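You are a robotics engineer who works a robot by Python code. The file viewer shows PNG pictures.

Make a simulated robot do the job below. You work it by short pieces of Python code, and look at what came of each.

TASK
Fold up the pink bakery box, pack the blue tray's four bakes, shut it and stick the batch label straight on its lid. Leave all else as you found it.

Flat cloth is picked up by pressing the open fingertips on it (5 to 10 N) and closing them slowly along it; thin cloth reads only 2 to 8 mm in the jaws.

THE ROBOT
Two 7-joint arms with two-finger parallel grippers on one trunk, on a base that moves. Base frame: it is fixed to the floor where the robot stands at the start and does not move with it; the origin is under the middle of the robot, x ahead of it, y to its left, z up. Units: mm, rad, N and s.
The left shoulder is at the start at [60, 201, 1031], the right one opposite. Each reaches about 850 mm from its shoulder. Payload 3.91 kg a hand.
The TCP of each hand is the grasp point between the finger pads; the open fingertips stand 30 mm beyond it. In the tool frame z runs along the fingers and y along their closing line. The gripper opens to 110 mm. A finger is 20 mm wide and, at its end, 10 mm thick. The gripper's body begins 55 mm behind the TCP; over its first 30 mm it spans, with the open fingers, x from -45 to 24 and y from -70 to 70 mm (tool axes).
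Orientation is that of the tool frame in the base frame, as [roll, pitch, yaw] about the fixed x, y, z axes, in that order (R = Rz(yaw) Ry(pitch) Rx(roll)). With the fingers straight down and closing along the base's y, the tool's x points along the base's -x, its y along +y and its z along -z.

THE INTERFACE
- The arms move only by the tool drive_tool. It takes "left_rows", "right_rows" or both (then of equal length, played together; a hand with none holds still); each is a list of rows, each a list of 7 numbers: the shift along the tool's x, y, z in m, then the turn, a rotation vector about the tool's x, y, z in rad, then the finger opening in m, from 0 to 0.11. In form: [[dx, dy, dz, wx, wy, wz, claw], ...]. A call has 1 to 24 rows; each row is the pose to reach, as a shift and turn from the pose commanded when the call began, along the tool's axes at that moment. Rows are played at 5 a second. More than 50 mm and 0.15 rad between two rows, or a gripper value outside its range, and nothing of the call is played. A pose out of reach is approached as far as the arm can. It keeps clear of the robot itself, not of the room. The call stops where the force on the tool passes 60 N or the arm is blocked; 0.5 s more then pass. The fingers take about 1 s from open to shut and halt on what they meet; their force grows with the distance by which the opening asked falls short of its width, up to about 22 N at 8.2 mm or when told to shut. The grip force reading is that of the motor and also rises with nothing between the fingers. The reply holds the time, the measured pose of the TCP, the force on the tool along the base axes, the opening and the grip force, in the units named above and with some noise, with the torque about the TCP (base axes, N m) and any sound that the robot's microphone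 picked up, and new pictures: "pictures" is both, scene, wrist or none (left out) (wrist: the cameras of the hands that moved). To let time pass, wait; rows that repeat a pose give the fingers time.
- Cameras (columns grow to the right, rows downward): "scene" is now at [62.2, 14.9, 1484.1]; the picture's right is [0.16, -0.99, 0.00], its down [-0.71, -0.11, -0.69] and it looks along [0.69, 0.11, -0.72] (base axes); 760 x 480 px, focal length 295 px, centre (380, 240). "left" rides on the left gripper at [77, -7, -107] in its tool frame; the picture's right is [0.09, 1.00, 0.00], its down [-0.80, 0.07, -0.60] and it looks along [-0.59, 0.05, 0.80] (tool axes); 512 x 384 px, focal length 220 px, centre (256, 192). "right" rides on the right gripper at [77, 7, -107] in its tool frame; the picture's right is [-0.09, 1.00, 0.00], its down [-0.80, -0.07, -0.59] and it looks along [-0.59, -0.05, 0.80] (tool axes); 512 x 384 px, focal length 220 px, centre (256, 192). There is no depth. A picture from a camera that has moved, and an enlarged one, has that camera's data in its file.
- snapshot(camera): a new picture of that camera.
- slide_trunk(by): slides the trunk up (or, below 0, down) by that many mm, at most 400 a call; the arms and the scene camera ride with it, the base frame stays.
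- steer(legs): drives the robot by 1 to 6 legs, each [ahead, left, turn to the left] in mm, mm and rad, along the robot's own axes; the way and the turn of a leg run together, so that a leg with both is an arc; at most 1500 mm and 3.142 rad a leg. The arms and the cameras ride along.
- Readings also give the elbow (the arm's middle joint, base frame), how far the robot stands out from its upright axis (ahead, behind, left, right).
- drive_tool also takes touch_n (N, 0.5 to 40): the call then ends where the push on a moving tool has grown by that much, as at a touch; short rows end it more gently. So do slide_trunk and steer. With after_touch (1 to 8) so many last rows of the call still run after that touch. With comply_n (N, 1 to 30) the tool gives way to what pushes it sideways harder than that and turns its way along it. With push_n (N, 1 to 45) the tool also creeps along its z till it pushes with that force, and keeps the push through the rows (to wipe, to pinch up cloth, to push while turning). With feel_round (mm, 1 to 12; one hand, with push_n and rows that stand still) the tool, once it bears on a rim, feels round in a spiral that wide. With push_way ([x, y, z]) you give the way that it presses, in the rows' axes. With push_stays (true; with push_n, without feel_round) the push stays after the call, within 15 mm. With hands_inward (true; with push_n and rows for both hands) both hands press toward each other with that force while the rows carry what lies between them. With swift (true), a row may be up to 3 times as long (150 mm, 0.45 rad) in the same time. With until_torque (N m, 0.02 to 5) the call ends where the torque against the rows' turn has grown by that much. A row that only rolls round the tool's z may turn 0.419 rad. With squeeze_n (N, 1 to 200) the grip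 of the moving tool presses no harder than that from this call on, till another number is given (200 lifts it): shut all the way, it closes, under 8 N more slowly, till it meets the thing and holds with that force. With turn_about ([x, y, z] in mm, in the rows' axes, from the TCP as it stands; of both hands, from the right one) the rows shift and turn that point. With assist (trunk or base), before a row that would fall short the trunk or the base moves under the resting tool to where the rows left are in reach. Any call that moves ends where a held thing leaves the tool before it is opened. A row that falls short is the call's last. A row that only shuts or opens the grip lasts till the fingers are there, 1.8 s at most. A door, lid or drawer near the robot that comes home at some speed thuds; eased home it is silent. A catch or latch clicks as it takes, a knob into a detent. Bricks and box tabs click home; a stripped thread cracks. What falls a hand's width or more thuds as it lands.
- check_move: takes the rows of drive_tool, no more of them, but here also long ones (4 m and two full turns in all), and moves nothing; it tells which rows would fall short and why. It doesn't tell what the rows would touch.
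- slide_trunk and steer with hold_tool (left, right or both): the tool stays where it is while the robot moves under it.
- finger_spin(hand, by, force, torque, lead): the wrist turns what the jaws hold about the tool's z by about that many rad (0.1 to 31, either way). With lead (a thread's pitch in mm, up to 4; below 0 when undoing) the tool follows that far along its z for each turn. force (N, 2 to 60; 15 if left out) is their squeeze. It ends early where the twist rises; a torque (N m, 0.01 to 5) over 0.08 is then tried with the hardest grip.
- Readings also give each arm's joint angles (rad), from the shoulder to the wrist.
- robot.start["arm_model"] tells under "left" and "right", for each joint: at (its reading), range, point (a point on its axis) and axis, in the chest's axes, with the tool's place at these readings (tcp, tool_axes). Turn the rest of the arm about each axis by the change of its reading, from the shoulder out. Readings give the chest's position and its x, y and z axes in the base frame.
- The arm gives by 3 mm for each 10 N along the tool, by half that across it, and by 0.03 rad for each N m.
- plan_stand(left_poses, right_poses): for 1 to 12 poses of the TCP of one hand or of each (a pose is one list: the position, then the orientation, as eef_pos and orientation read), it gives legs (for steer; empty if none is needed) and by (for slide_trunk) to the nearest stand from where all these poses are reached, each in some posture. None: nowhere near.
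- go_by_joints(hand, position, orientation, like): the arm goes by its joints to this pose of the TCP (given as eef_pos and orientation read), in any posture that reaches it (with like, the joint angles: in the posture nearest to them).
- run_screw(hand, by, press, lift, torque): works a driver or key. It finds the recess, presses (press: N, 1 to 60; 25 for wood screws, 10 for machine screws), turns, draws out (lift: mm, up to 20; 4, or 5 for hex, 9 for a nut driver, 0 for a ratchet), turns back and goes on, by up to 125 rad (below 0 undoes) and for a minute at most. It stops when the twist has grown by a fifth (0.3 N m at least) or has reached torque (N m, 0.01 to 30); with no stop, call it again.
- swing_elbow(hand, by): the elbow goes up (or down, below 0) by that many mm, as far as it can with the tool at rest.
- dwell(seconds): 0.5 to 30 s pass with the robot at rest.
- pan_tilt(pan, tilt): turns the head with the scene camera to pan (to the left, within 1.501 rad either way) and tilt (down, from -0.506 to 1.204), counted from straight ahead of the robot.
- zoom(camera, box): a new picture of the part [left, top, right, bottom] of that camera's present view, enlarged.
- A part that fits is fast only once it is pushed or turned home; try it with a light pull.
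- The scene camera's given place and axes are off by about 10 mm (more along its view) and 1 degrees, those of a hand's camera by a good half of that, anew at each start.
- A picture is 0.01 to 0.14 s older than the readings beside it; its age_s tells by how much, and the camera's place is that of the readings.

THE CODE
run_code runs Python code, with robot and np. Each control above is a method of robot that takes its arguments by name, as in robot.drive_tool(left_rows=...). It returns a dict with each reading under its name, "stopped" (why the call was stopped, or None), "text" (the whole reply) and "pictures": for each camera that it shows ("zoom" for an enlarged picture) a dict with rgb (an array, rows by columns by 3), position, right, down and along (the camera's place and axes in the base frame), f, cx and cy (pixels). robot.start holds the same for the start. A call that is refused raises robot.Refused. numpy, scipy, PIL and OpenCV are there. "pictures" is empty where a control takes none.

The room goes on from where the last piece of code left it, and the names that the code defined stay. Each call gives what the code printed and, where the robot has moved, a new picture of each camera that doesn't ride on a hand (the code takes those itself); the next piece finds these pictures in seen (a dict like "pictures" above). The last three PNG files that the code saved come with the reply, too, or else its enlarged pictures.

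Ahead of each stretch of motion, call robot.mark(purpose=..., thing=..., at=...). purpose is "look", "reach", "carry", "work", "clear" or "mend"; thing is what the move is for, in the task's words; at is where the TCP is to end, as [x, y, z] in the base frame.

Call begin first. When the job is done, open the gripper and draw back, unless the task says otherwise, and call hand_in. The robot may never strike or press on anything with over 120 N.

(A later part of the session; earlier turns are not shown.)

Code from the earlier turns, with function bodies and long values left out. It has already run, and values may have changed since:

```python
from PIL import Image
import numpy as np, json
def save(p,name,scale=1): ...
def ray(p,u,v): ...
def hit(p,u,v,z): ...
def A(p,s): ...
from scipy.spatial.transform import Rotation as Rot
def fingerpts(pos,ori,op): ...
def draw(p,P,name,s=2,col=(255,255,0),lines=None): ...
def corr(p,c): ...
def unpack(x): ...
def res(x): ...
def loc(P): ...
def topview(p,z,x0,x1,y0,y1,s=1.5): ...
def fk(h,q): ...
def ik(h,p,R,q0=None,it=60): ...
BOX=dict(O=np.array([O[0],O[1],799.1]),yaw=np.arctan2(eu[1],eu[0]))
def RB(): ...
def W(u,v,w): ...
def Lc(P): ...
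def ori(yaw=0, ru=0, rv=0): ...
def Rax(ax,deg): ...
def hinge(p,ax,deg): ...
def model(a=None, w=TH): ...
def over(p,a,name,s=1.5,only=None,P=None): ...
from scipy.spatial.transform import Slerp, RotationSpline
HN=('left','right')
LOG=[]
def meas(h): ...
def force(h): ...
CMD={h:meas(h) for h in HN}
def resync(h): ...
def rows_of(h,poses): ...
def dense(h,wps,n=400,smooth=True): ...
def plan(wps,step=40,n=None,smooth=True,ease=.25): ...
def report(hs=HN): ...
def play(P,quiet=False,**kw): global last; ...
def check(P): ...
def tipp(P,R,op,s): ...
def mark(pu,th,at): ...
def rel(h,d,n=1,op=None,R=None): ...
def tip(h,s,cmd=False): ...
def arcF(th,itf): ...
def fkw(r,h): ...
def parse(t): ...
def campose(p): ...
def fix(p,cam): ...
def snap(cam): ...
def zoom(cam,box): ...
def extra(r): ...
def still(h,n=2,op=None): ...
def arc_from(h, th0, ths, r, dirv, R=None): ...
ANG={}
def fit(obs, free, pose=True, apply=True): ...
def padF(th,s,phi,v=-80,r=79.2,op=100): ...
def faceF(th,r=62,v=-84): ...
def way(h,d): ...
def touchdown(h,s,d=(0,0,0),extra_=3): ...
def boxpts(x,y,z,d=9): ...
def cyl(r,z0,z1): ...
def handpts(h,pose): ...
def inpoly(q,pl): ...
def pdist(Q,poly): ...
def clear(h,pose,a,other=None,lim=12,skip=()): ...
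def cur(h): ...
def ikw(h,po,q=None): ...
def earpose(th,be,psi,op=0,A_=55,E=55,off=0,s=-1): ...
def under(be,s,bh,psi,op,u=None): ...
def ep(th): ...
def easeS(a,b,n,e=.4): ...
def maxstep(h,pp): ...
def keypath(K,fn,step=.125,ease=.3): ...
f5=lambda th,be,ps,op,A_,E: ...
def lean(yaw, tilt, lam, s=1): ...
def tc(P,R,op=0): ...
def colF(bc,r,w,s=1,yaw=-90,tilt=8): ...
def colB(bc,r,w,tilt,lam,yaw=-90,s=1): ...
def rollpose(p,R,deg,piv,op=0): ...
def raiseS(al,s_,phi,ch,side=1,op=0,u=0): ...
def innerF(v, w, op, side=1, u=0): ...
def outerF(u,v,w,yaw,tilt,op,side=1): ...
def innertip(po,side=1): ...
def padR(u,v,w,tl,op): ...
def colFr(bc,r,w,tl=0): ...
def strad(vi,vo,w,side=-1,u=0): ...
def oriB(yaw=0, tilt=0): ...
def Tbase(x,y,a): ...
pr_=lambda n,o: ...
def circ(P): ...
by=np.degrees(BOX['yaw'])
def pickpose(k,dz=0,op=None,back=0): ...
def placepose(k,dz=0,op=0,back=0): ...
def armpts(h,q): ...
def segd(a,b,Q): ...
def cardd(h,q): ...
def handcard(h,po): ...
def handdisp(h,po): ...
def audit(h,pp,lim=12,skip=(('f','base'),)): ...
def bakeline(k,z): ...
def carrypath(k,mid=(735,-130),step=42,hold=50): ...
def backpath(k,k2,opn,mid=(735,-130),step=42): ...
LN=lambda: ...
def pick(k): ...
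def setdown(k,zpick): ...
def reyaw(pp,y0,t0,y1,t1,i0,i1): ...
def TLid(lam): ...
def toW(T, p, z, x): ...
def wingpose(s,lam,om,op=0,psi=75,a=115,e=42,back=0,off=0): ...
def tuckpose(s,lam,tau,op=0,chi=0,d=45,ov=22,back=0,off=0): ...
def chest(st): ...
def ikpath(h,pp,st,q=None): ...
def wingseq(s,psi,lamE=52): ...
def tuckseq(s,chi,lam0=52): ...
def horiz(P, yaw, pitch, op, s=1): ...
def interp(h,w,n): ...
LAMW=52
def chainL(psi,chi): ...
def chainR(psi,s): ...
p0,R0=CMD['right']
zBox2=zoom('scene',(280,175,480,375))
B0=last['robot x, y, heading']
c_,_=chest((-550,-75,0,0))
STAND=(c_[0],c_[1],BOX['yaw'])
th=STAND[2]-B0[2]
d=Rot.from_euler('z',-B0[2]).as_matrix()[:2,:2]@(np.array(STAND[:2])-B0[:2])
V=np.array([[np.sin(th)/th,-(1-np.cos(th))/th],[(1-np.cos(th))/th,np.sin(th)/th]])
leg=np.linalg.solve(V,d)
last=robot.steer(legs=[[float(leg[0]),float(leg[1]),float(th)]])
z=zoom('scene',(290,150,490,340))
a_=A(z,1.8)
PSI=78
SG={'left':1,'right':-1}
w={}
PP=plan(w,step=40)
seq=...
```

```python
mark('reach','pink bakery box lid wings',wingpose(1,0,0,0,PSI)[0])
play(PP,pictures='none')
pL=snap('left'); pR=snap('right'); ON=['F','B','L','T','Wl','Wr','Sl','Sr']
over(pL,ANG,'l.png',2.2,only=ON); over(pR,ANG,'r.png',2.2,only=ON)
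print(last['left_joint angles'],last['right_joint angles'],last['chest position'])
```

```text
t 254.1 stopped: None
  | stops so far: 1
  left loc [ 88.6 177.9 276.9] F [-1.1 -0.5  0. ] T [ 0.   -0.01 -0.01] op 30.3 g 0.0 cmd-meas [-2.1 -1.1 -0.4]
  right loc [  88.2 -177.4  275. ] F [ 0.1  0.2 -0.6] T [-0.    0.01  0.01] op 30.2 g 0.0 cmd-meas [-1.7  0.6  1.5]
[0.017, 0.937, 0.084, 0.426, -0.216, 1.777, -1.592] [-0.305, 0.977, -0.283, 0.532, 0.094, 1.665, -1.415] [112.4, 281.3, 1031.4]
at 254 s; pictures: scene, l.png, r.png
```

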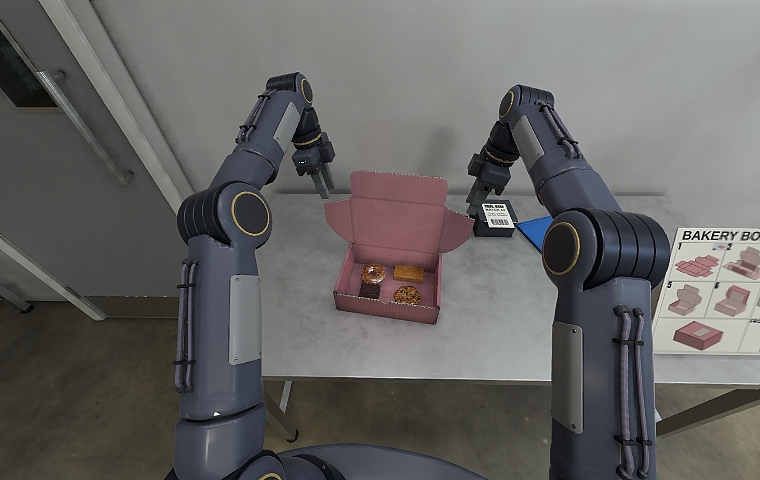

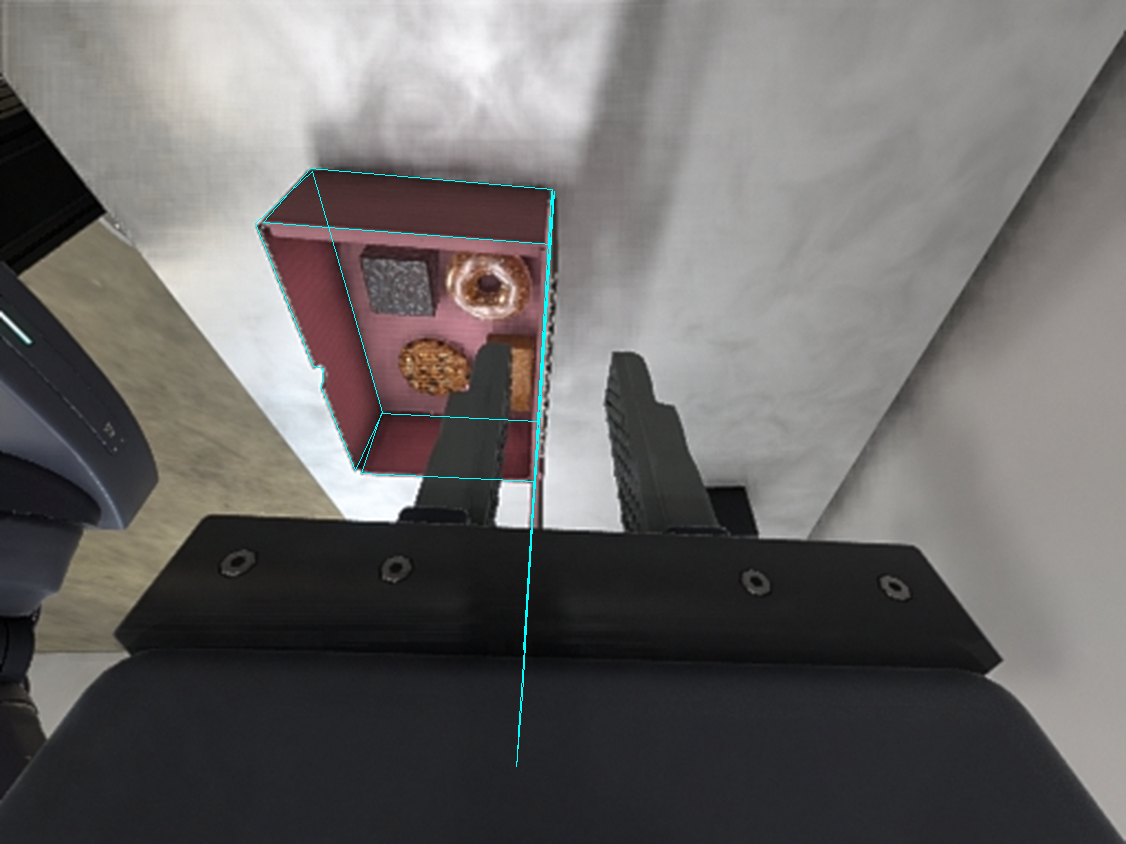

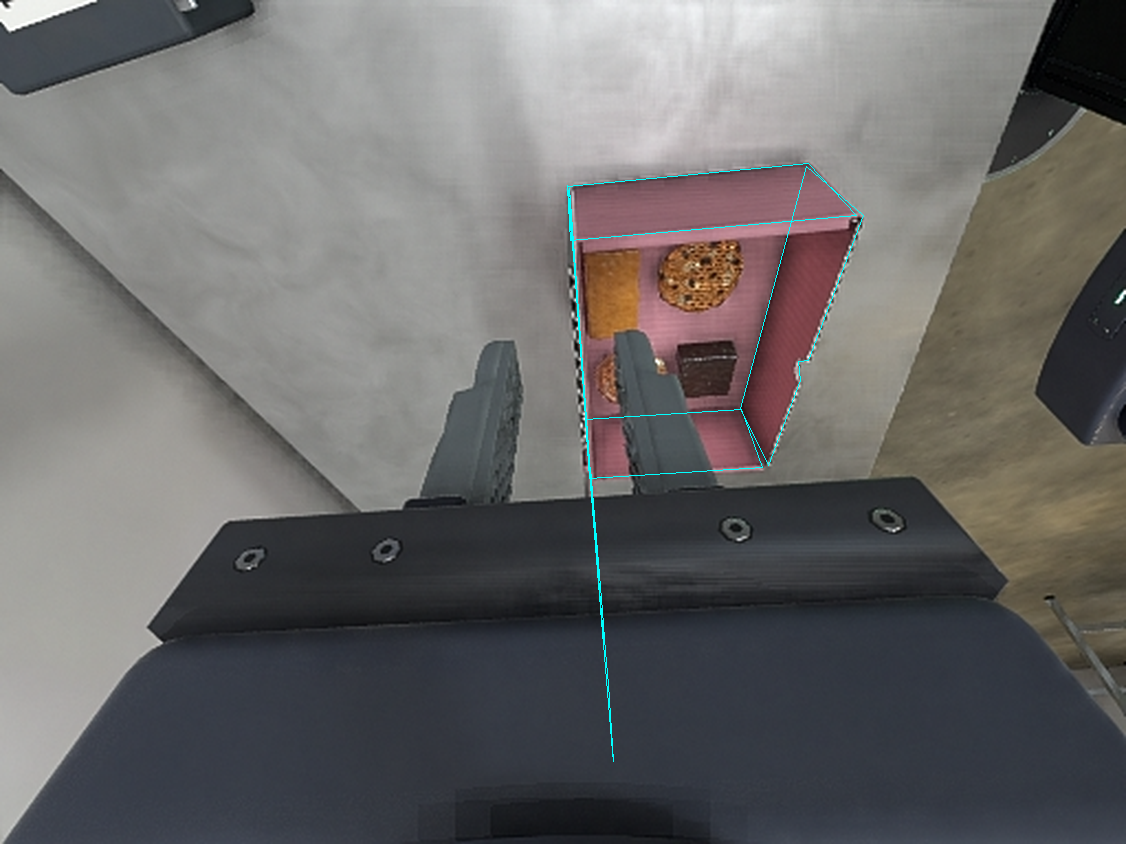

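```python
ANG['L']=0
for h in HN: resync(h)
PP=plan({h:[wingpose(s,0,0,22,PSI)] for h,s in SG.items()},n=4)
for h,s in SG.items(): PP[h]+=[wingpose(s,0,0,0,PSI)]
play(PP,pictures='none',squeeze_n=200)
ok=all(0.5<last[h+'_opening']<5 for h in HN) and all(np.linalg.norm(force(h))<8 for h in HN)
print(ok,[ (Lc(meas(h)[0])-Lc(wingpose(s,0,0,0,PSI)[0])).round(1) for h,s in SG.items()])
pL=snap('left'); over(pL,ANG,'l.png',1.6,only=ON)
```

```text
t 256.8 stopped: None
  | stops so far: 1
  left loc [ 83.6 165.5 226.2] F [0.6 0.7 0.2] T [-0.04  0.06  0.03] op 2.3 g 22.5 cmd-meas [ 2.9  0.4 -0.6]
  right loc [  85.3 -165.7  225.2] F [-0.5 -1.   1.2] T [-0.02  0.07  0.04] op 2.2 g 21.9 cmd-meas [ 1.2 -0.2  0.4]
True [array([-2.9, -0.4,  0.6]), array([-1.2,  0.2, -0.4])]
at 257 s; pictures: scene, l.png
```

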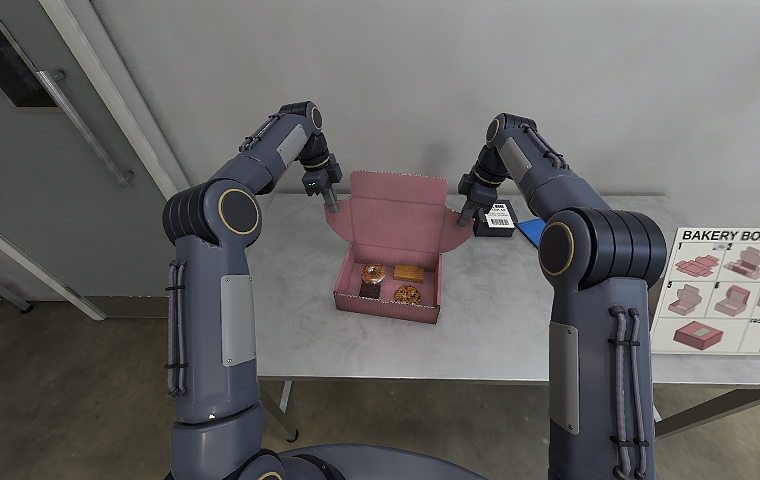

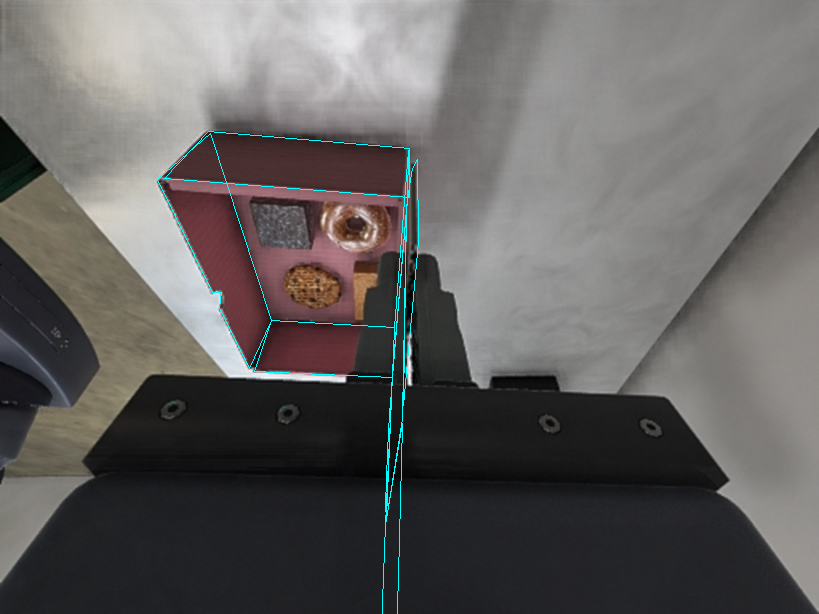

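```python
for h in HN: resync(h)
oms=easeS(0,93,15,.25); PP={h:[wingpose(s,0,om,0,PSI) for om in oms] for h,s in SG.items()}
print([maxstep(h,PP[h]) for h in HN])
mark('work','pink bakery box lid wings',PP['left'][-1][0]); play(PP,pictures='none')
ANG.update(Wl=93,Wr=93)
pL=snap('left'); pR=snap('right'); over(pL,ANG,'l.png',2.2,only=ON); over(pR,ANG,'r.png',2.2,only=ON)
z=zoom('scene',(290,150,490,340)); over(z,ANG,'z.png',1.8,only=ON)
```

```text
[(np.float64(6.51025909908834), 0.13506567368760872), (np.float64(6.510259099088468), 0.1350656736876088)]
t 260.2 stopped: None
  | stops so far: 1
  left loc [ 40.1 114.7 226.7] F [-1.3  0.7  3. ] T [ 0.06  0.09 -0.08] op 2.3 g 22.2 cmd-meas [-1.8  0.5 -1.1]
  right loc [  38.1 -115.4  224.7] F [-0.2  0.2  0.1] T [ 0.03 -0.08  0.05] op 2.2 g 21.8 cmd-meas [0.2 0.3 0.9]
at 260 s; pictures: scene, l.png, r.png, z.png
```

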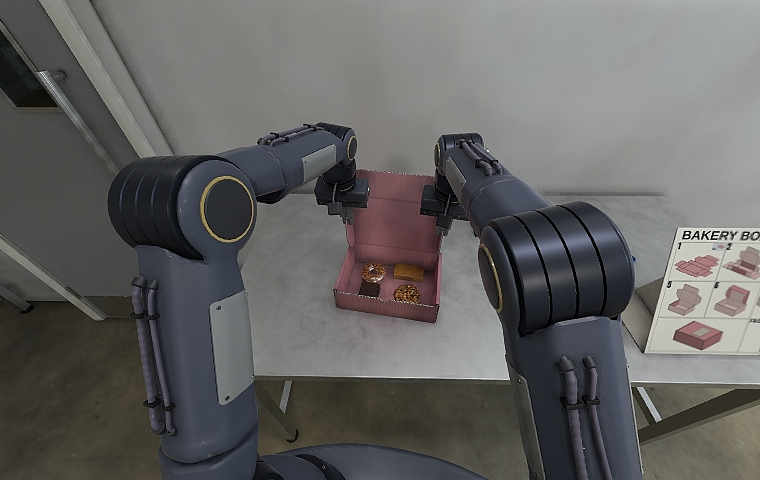

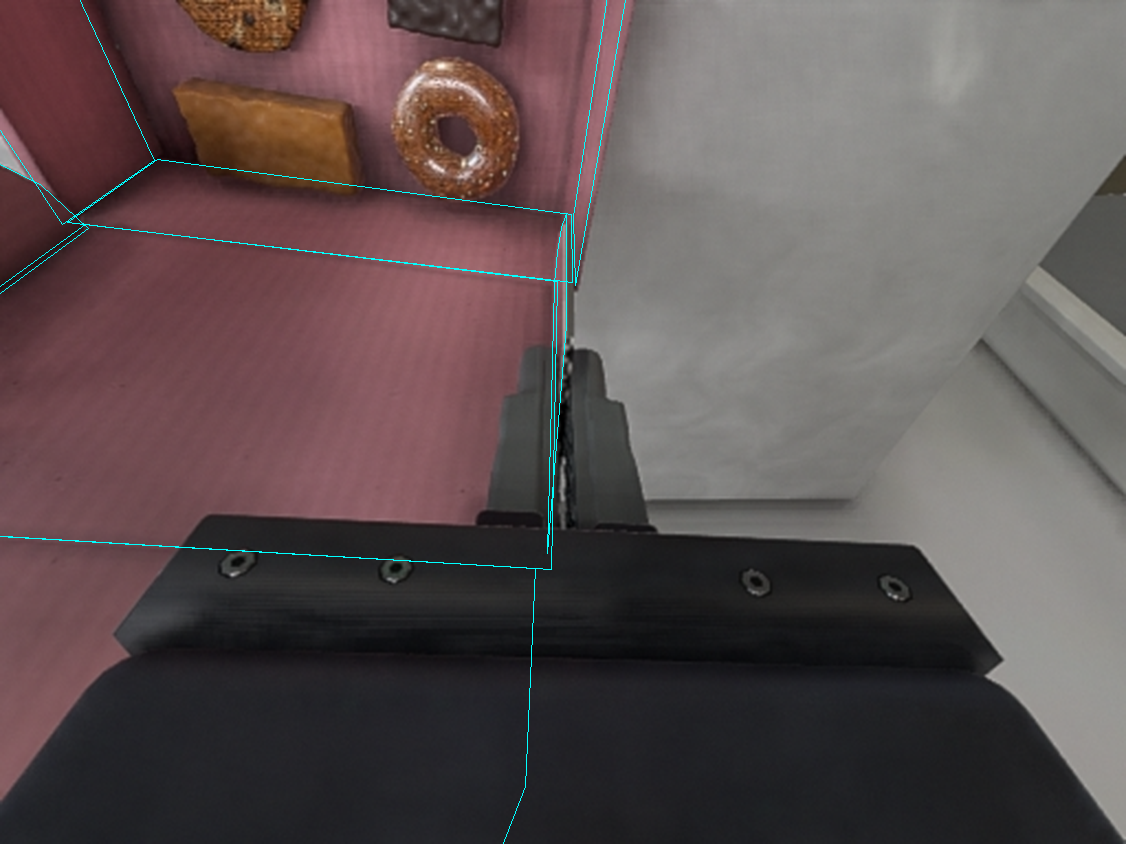

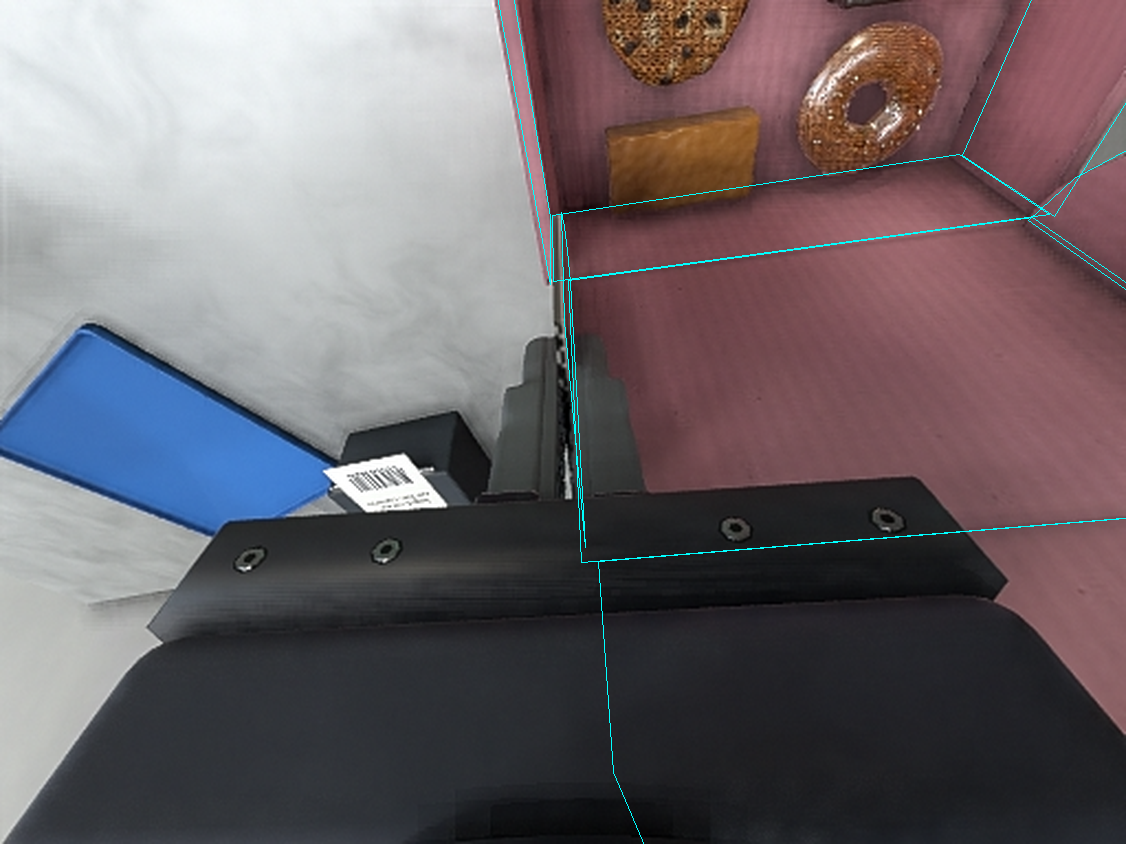

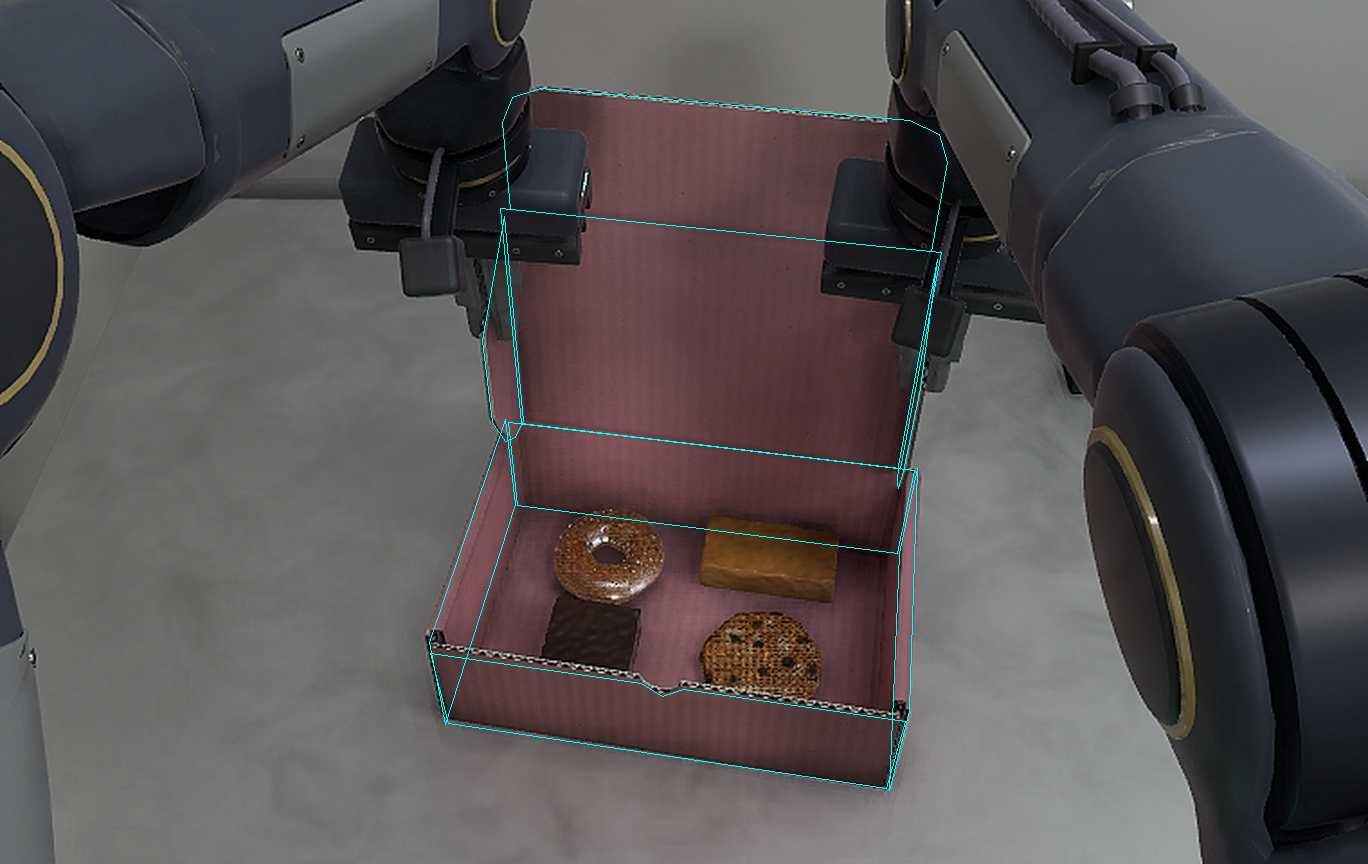

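```python
ls=easeS(0,34,10,.25); PP={h:[wingpose(s,l,93,0,PSI) for l in ls] for h,s in SG.items()}
mark('work','pink bakery box lid',wingpose(1,LAMW,93,0,PSI)[0]); play(PP,pictures='none')
ANG.update(L=34)
pL=snap('left'); pR=snap('right'); over(pL,ANG,'l.png',2.2,only=ON); over(pR,ANG,'r.png',2.2,only=ON)
z=zoom('scene',(290,150,490,340)); over(z,ANG,'z.png',1.8,only=ON); print(last['left_joint angles'],last['right_joint angles'])
```

```text
t 262.6 stopped: None
  | stops so far: 1
  left loc [-33.  113.9 174.1] F [0.3 0.6 3.1] T [ 0.07 -0.15  0.  ] op 2.3 g 22.1 cmd-meas [-1.1  1.3 -0.1]
  right loc [ -34.7 -116.3  173.9] F [ 0.1 -1.2 -0.6] T [-0.01 -0.04  0.05] op 2.2 g 22.3 cmd-meas [0.6 1.1 0.1]
[-0.949, 0.562, -1.007, 2.105, -0.63, -0.115, 0.771] [-1.299, 0.876, -1.038, 1.974, 0.126, 0.068, 0.48]
at 263 s; pictures: scene, l.png, r.png, z.png
```

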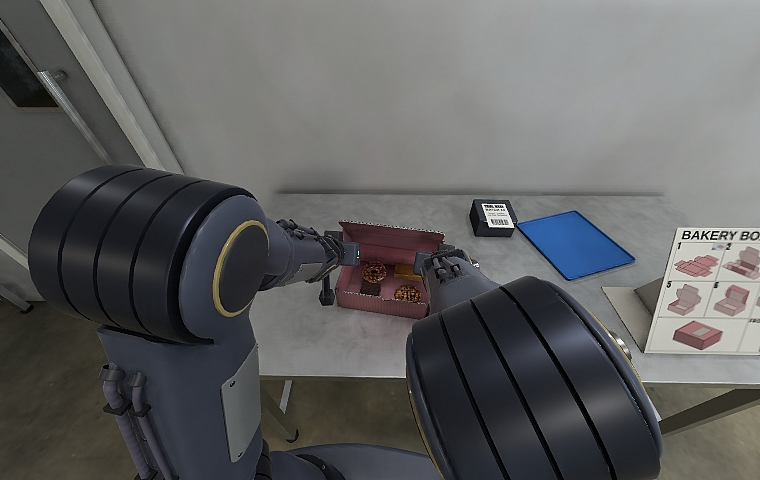

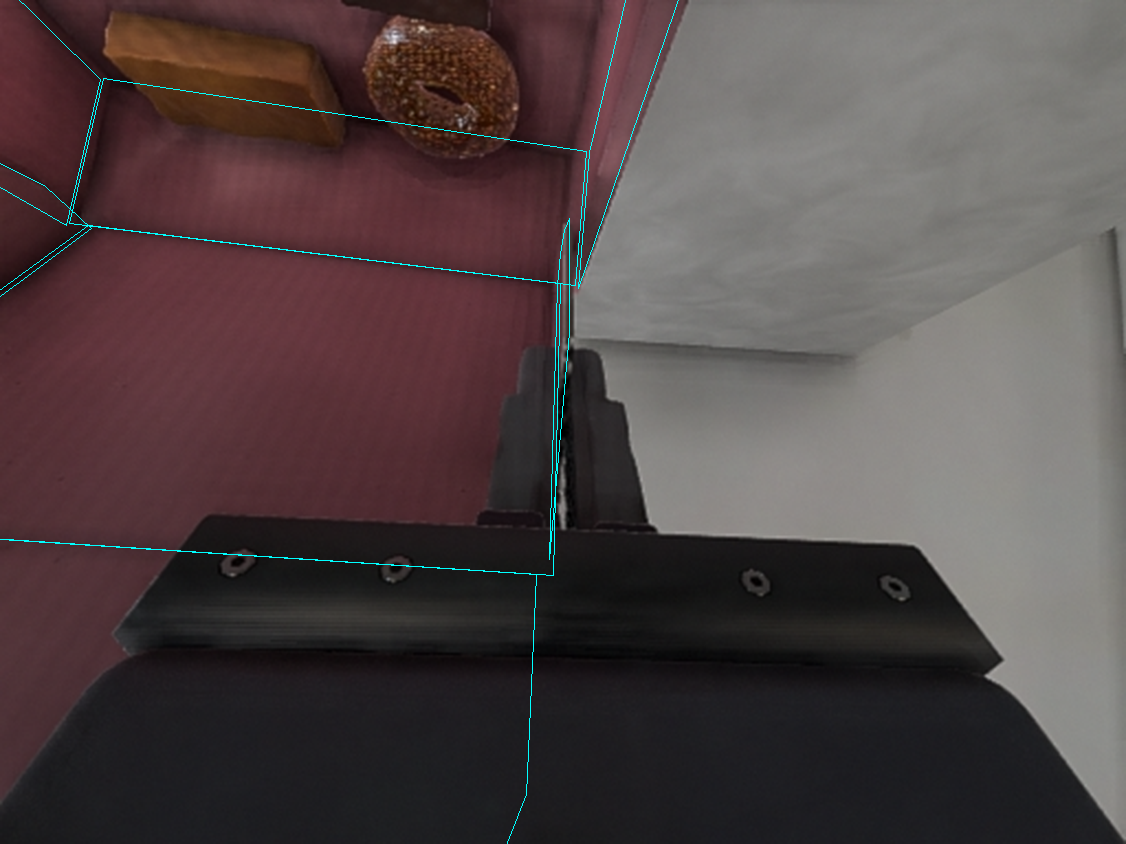

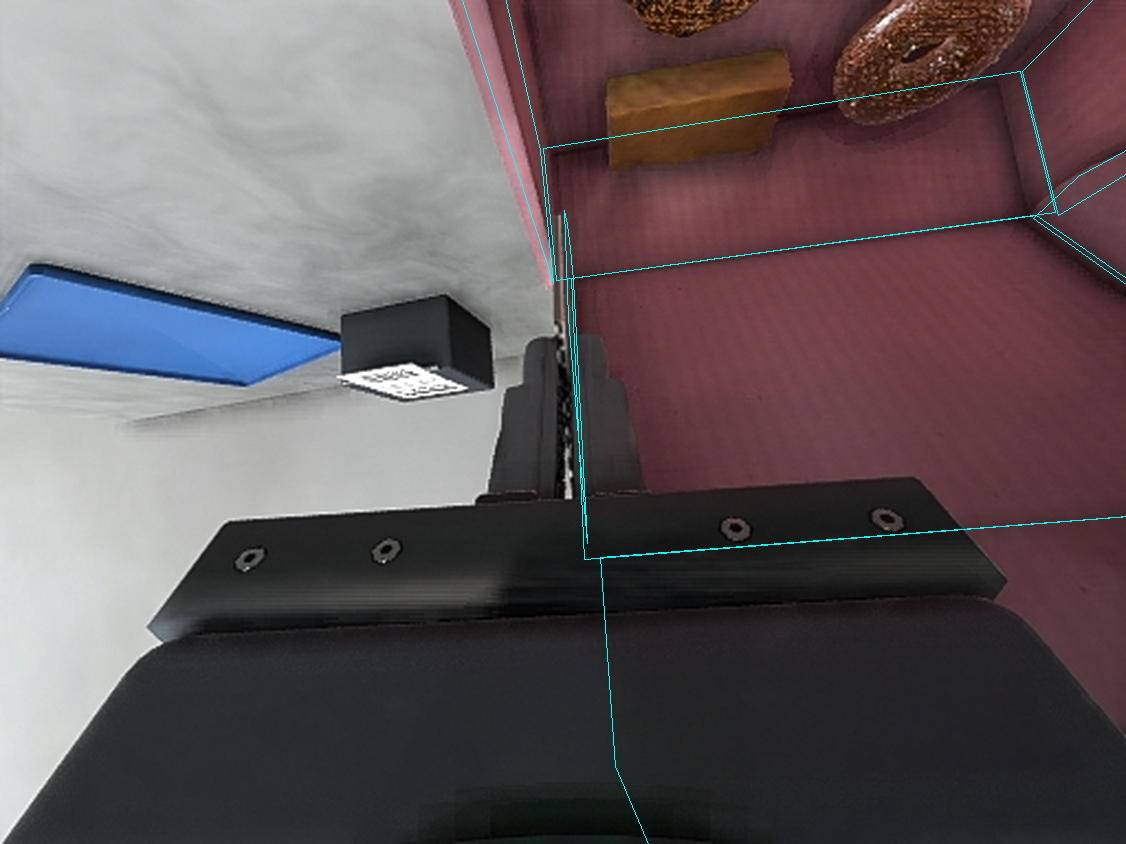

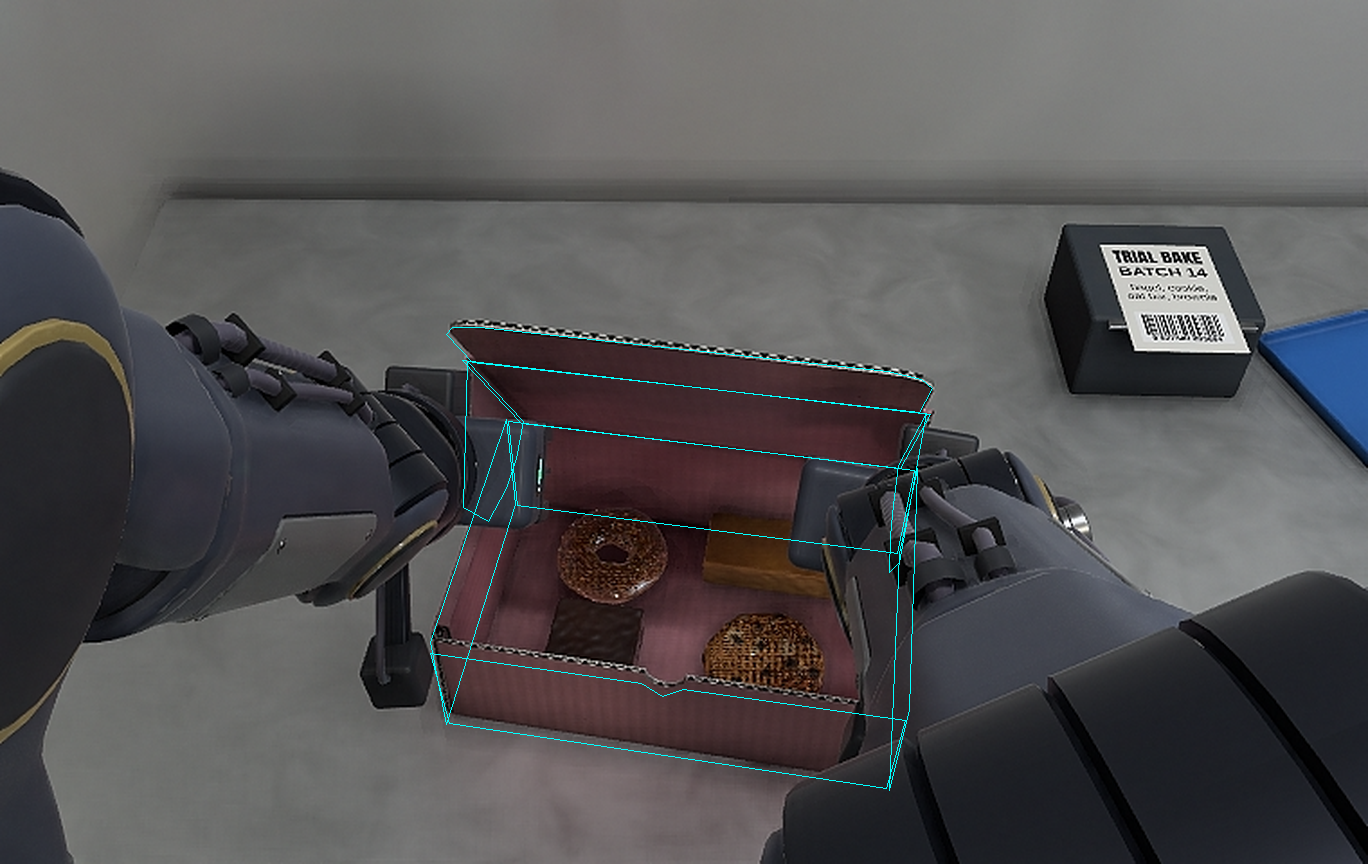

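```python
z1=zoom('left',(215,40,325,170)); z2=zoom('right',(195,40,305,170)); z3=zoom('right',(432,20,512,140)); z4=zoom('left',(0,20,80,140))
def side(ps,name,s=1):
    ims=[Image.fromarray(np.asarray(q['rgb']).astype('uint8')) for q in ps]; im=Image.fromarray(np.concatenate([np.asarray(i) for i in ims],1)); 
    a=np.clip((np.asarray(im)/255.)**0.7*255,0,255).astype('uint8'); Image.fromarray(a).resize((int(im.width*s),int(im.height*s)),Image.LANCZOS).save(name)
side([z1,z2],'a.png',1.4); side([z4,z3],'b.png',1.4)
```

```text
at 263 s; pictures: a.png, b.png
```

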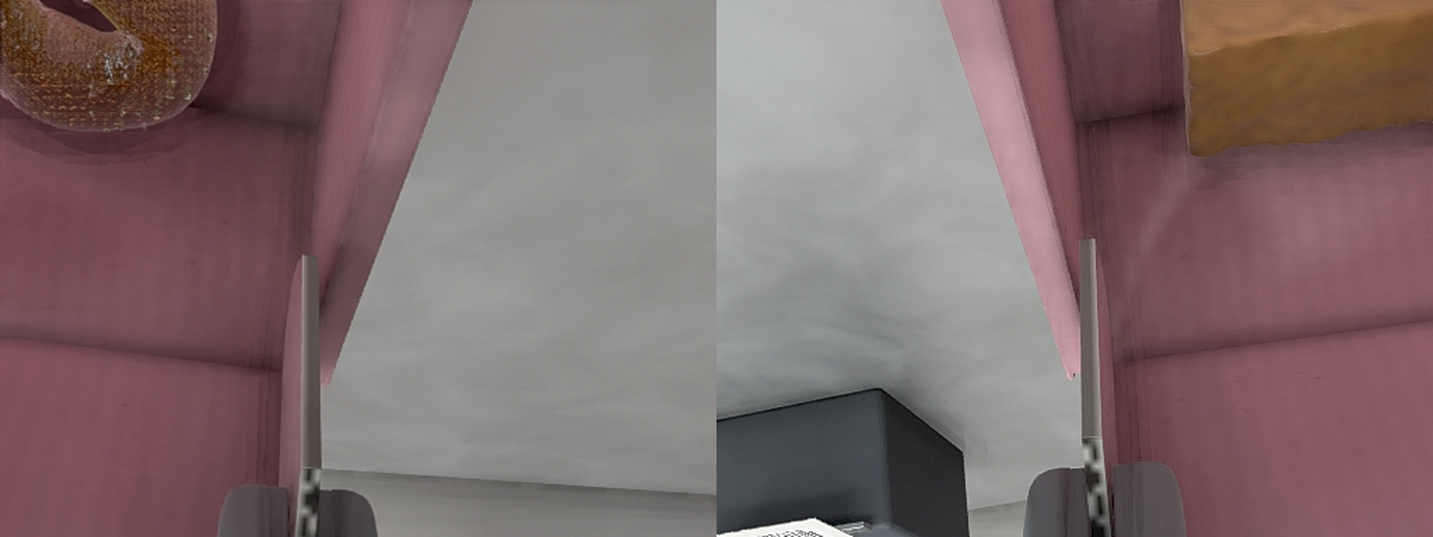

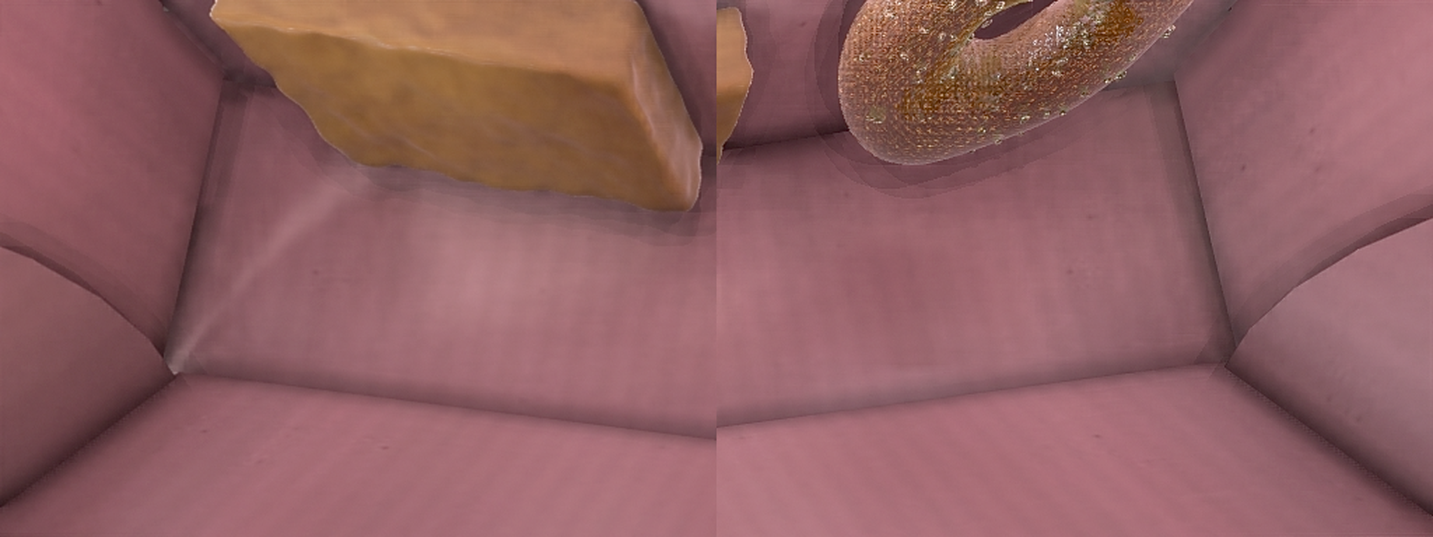

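```python
LAMW=53
ls=easeS(34,LAMW,7,.25); PP={h:[wingpose(s,l,93,0,PSI) for l in ls] for h,s in SG.items()}
play(PP,pictures='none')
ANG.update(L=LAMW)
pL=snap('left'); pR=snap('right'); over(pL,ANG,'l.png',2.2,only=ON); over(pR,ANG,'r.png',2.2,only=ON)
z=zoom('scene',(310,210,470,340)); over(z,ANG,'z.png',1.8,only=ON); print(last['left_joint angles'],last['right_joint angles'],last['left_elbow'],last['right_elbow'],last['chest position'])
```

```text
t 264.9 stopped: None
  | stops so far: 1
  left loc [-56.1 113.9 130.2] F [-0.3  2.2  4.3] T [-0.02 -0.11 -0.09] op 2.3 g 22.2 cmd-meas [-1.7  1.3 -0.6]
  right loc [ -57.9 -116.1  130.6] F [ 0.7 -1.9  0.6] T [-0.05 -0.12 -0.03] op 2.2 g 22.1 cmd-meas [ 0.2  0.9 -1. ]
[-0.827, 0.84, -0.934, 2.356, -0.063, -0.909, 0.384] [-1.398, 1.216, -1.028, 2.199, 0.351, -0.511, 0.625] [353.6, 351.0, 1307.7] [230.2, 318.2, 1247.5] [111.1, 283.5, 1029.7]
at 265 s; pictures: scene, l.png, r.png, z.png
```

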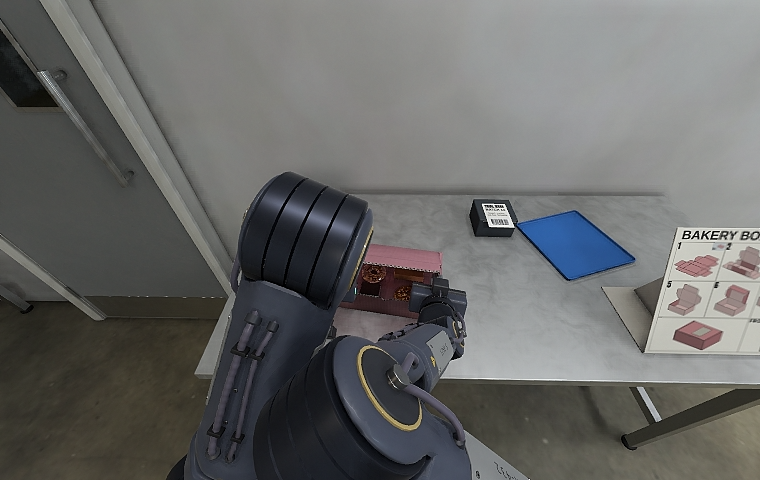

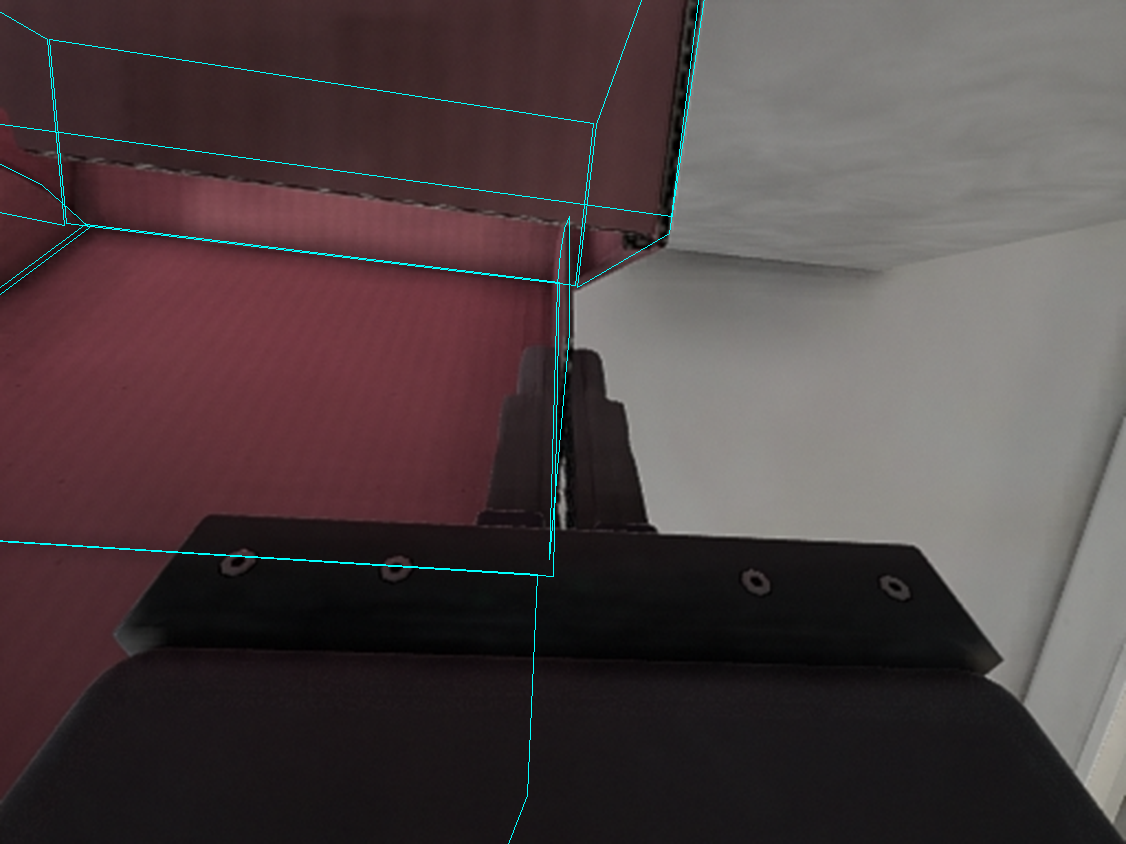

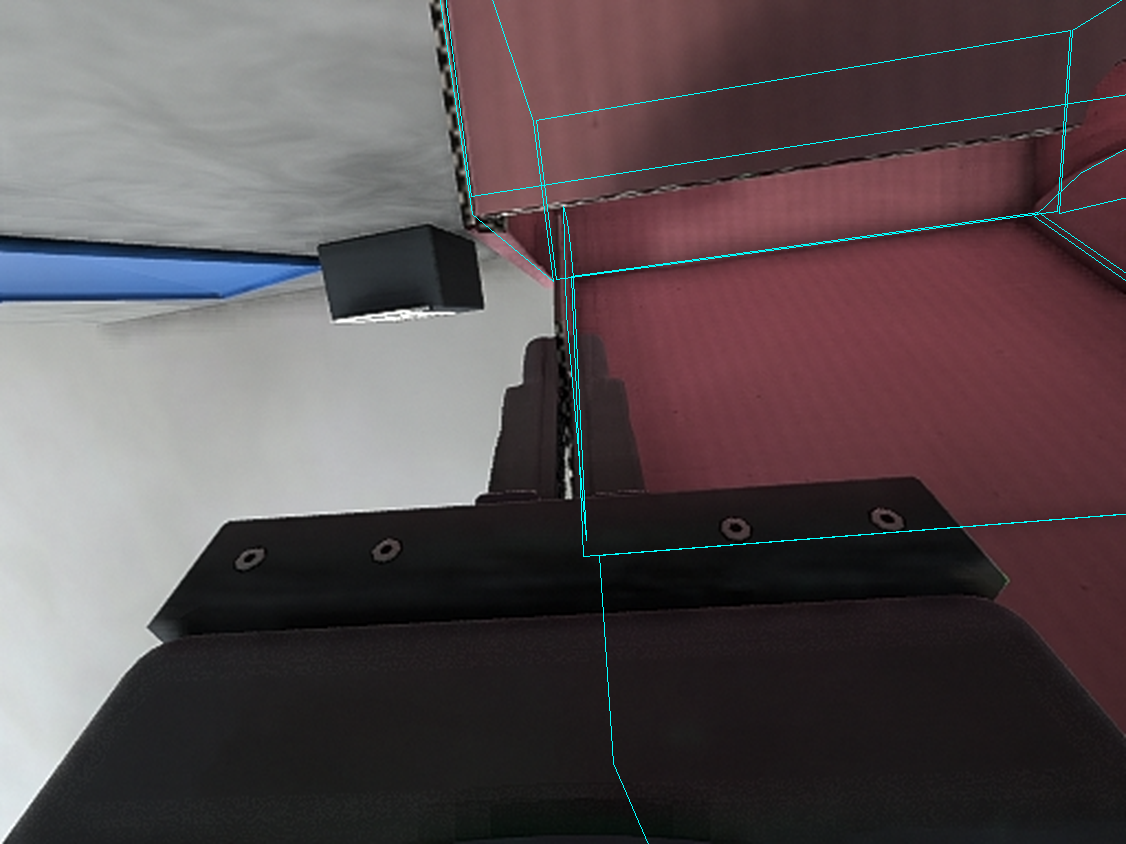

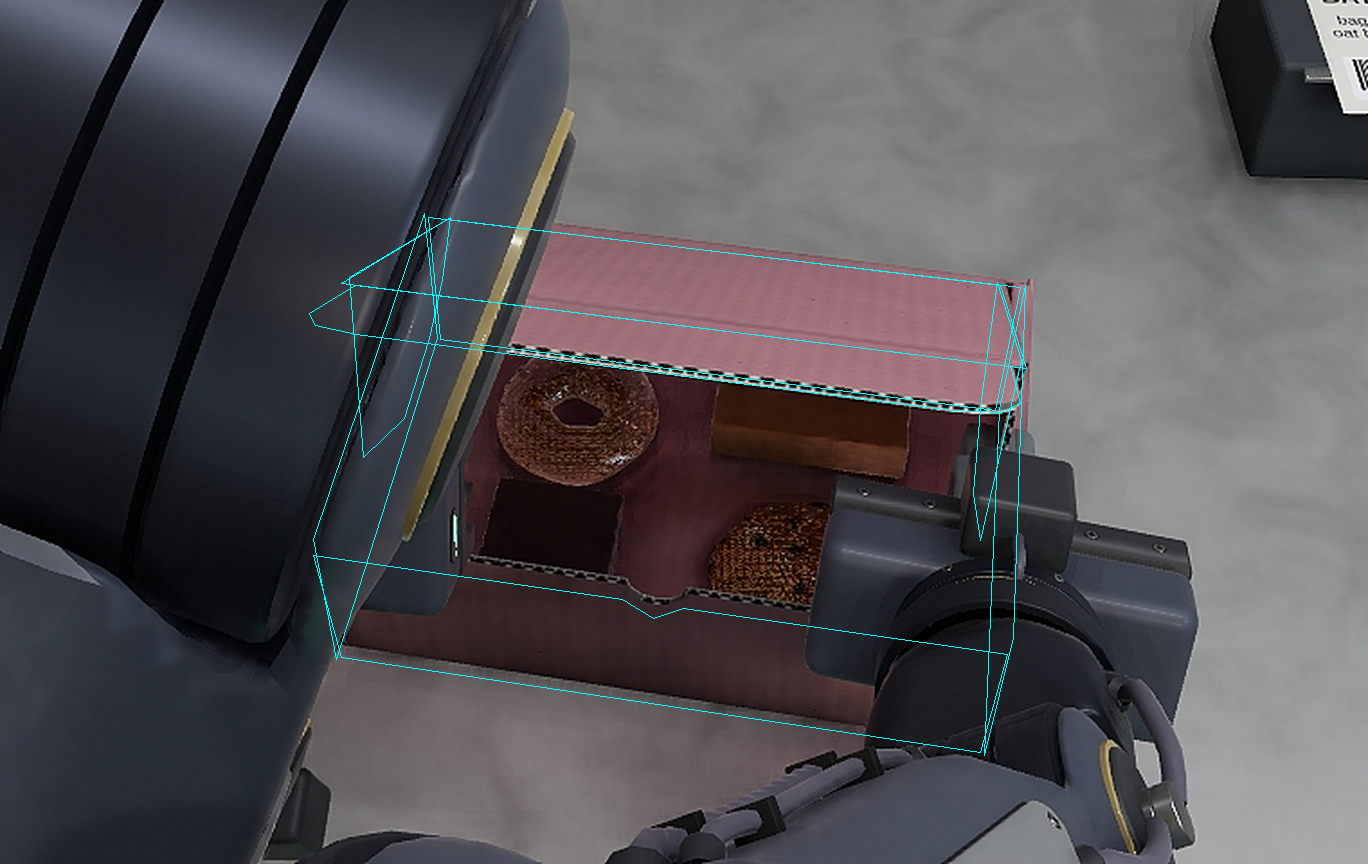

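```python
z5=zoom('scene',(395,255,485,365)); 
def handlines(h):
    p_,R_=meas(h); return [[p_+R_@np.array(q) for q in ([0,0,30],[0,0,-255])],[p_+R_@np.array(q) for q in ([0,0,-107],[77,0,-107])]]
draw(z5,None,'a.png',2,lines=handlines('right')+handlines('left'))
print(last['right_orientation'],last['left_orientation'],Lc(pR['position']),Lc(pL['position']))
l_=A(pL,2.2); r_=A(pR,2.2); a_=A(z,1.8)
print('notch',Lc(hit(*a_(657,601),800.6+69.5)).round(1),'edge',Lc(hit(*a_(500,562),800.6+80.3)).round(1),Lc(hit(*a_(790,605),800.6+80.3)).round(1),'bottom',Lc(hit(*a_(400,655),801.5)).round(1),Lc(hit(*a_(800,714),801.5)).round(1))
for q in (l_(300,190),l_(600,227),r_(600,201),r_(900,152)):
    d_=ray(*q); o=Lc(q[0]['position']); dl=d_@RB(); print([ (o+dl*(u-o[0])/dl[0]).round(1) for u in (-90,-84)])
```

```text
[3.045, 1.135, 2.852] [-3.037, 1.141, 3.102] [-189.035 -104.23   106.401] [-184.041  101.566  101.189]
notch [-83.3  -0.3  69.5] edge [-83.4  57.9  80.3] [-84.3 -48.6  80.3] bottom [-79.8 103.3   0.9] [-79.7 -56.4   0.9]
[array([-90. ,  60.4,  83.8]), array([-84. ,  57.7,  82.7])]
[array([-90. , 113.5,  83.3]), array([-84. , 114.2,  82.1])]
[array([ -90., -102.,   84.]), array([ -84. , -101.8,   82.6])]
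[array([-90. , -47.9,  83.4]), array([-84. , -44.5,  82. ])]
at 265 s; pictures: a.png
```

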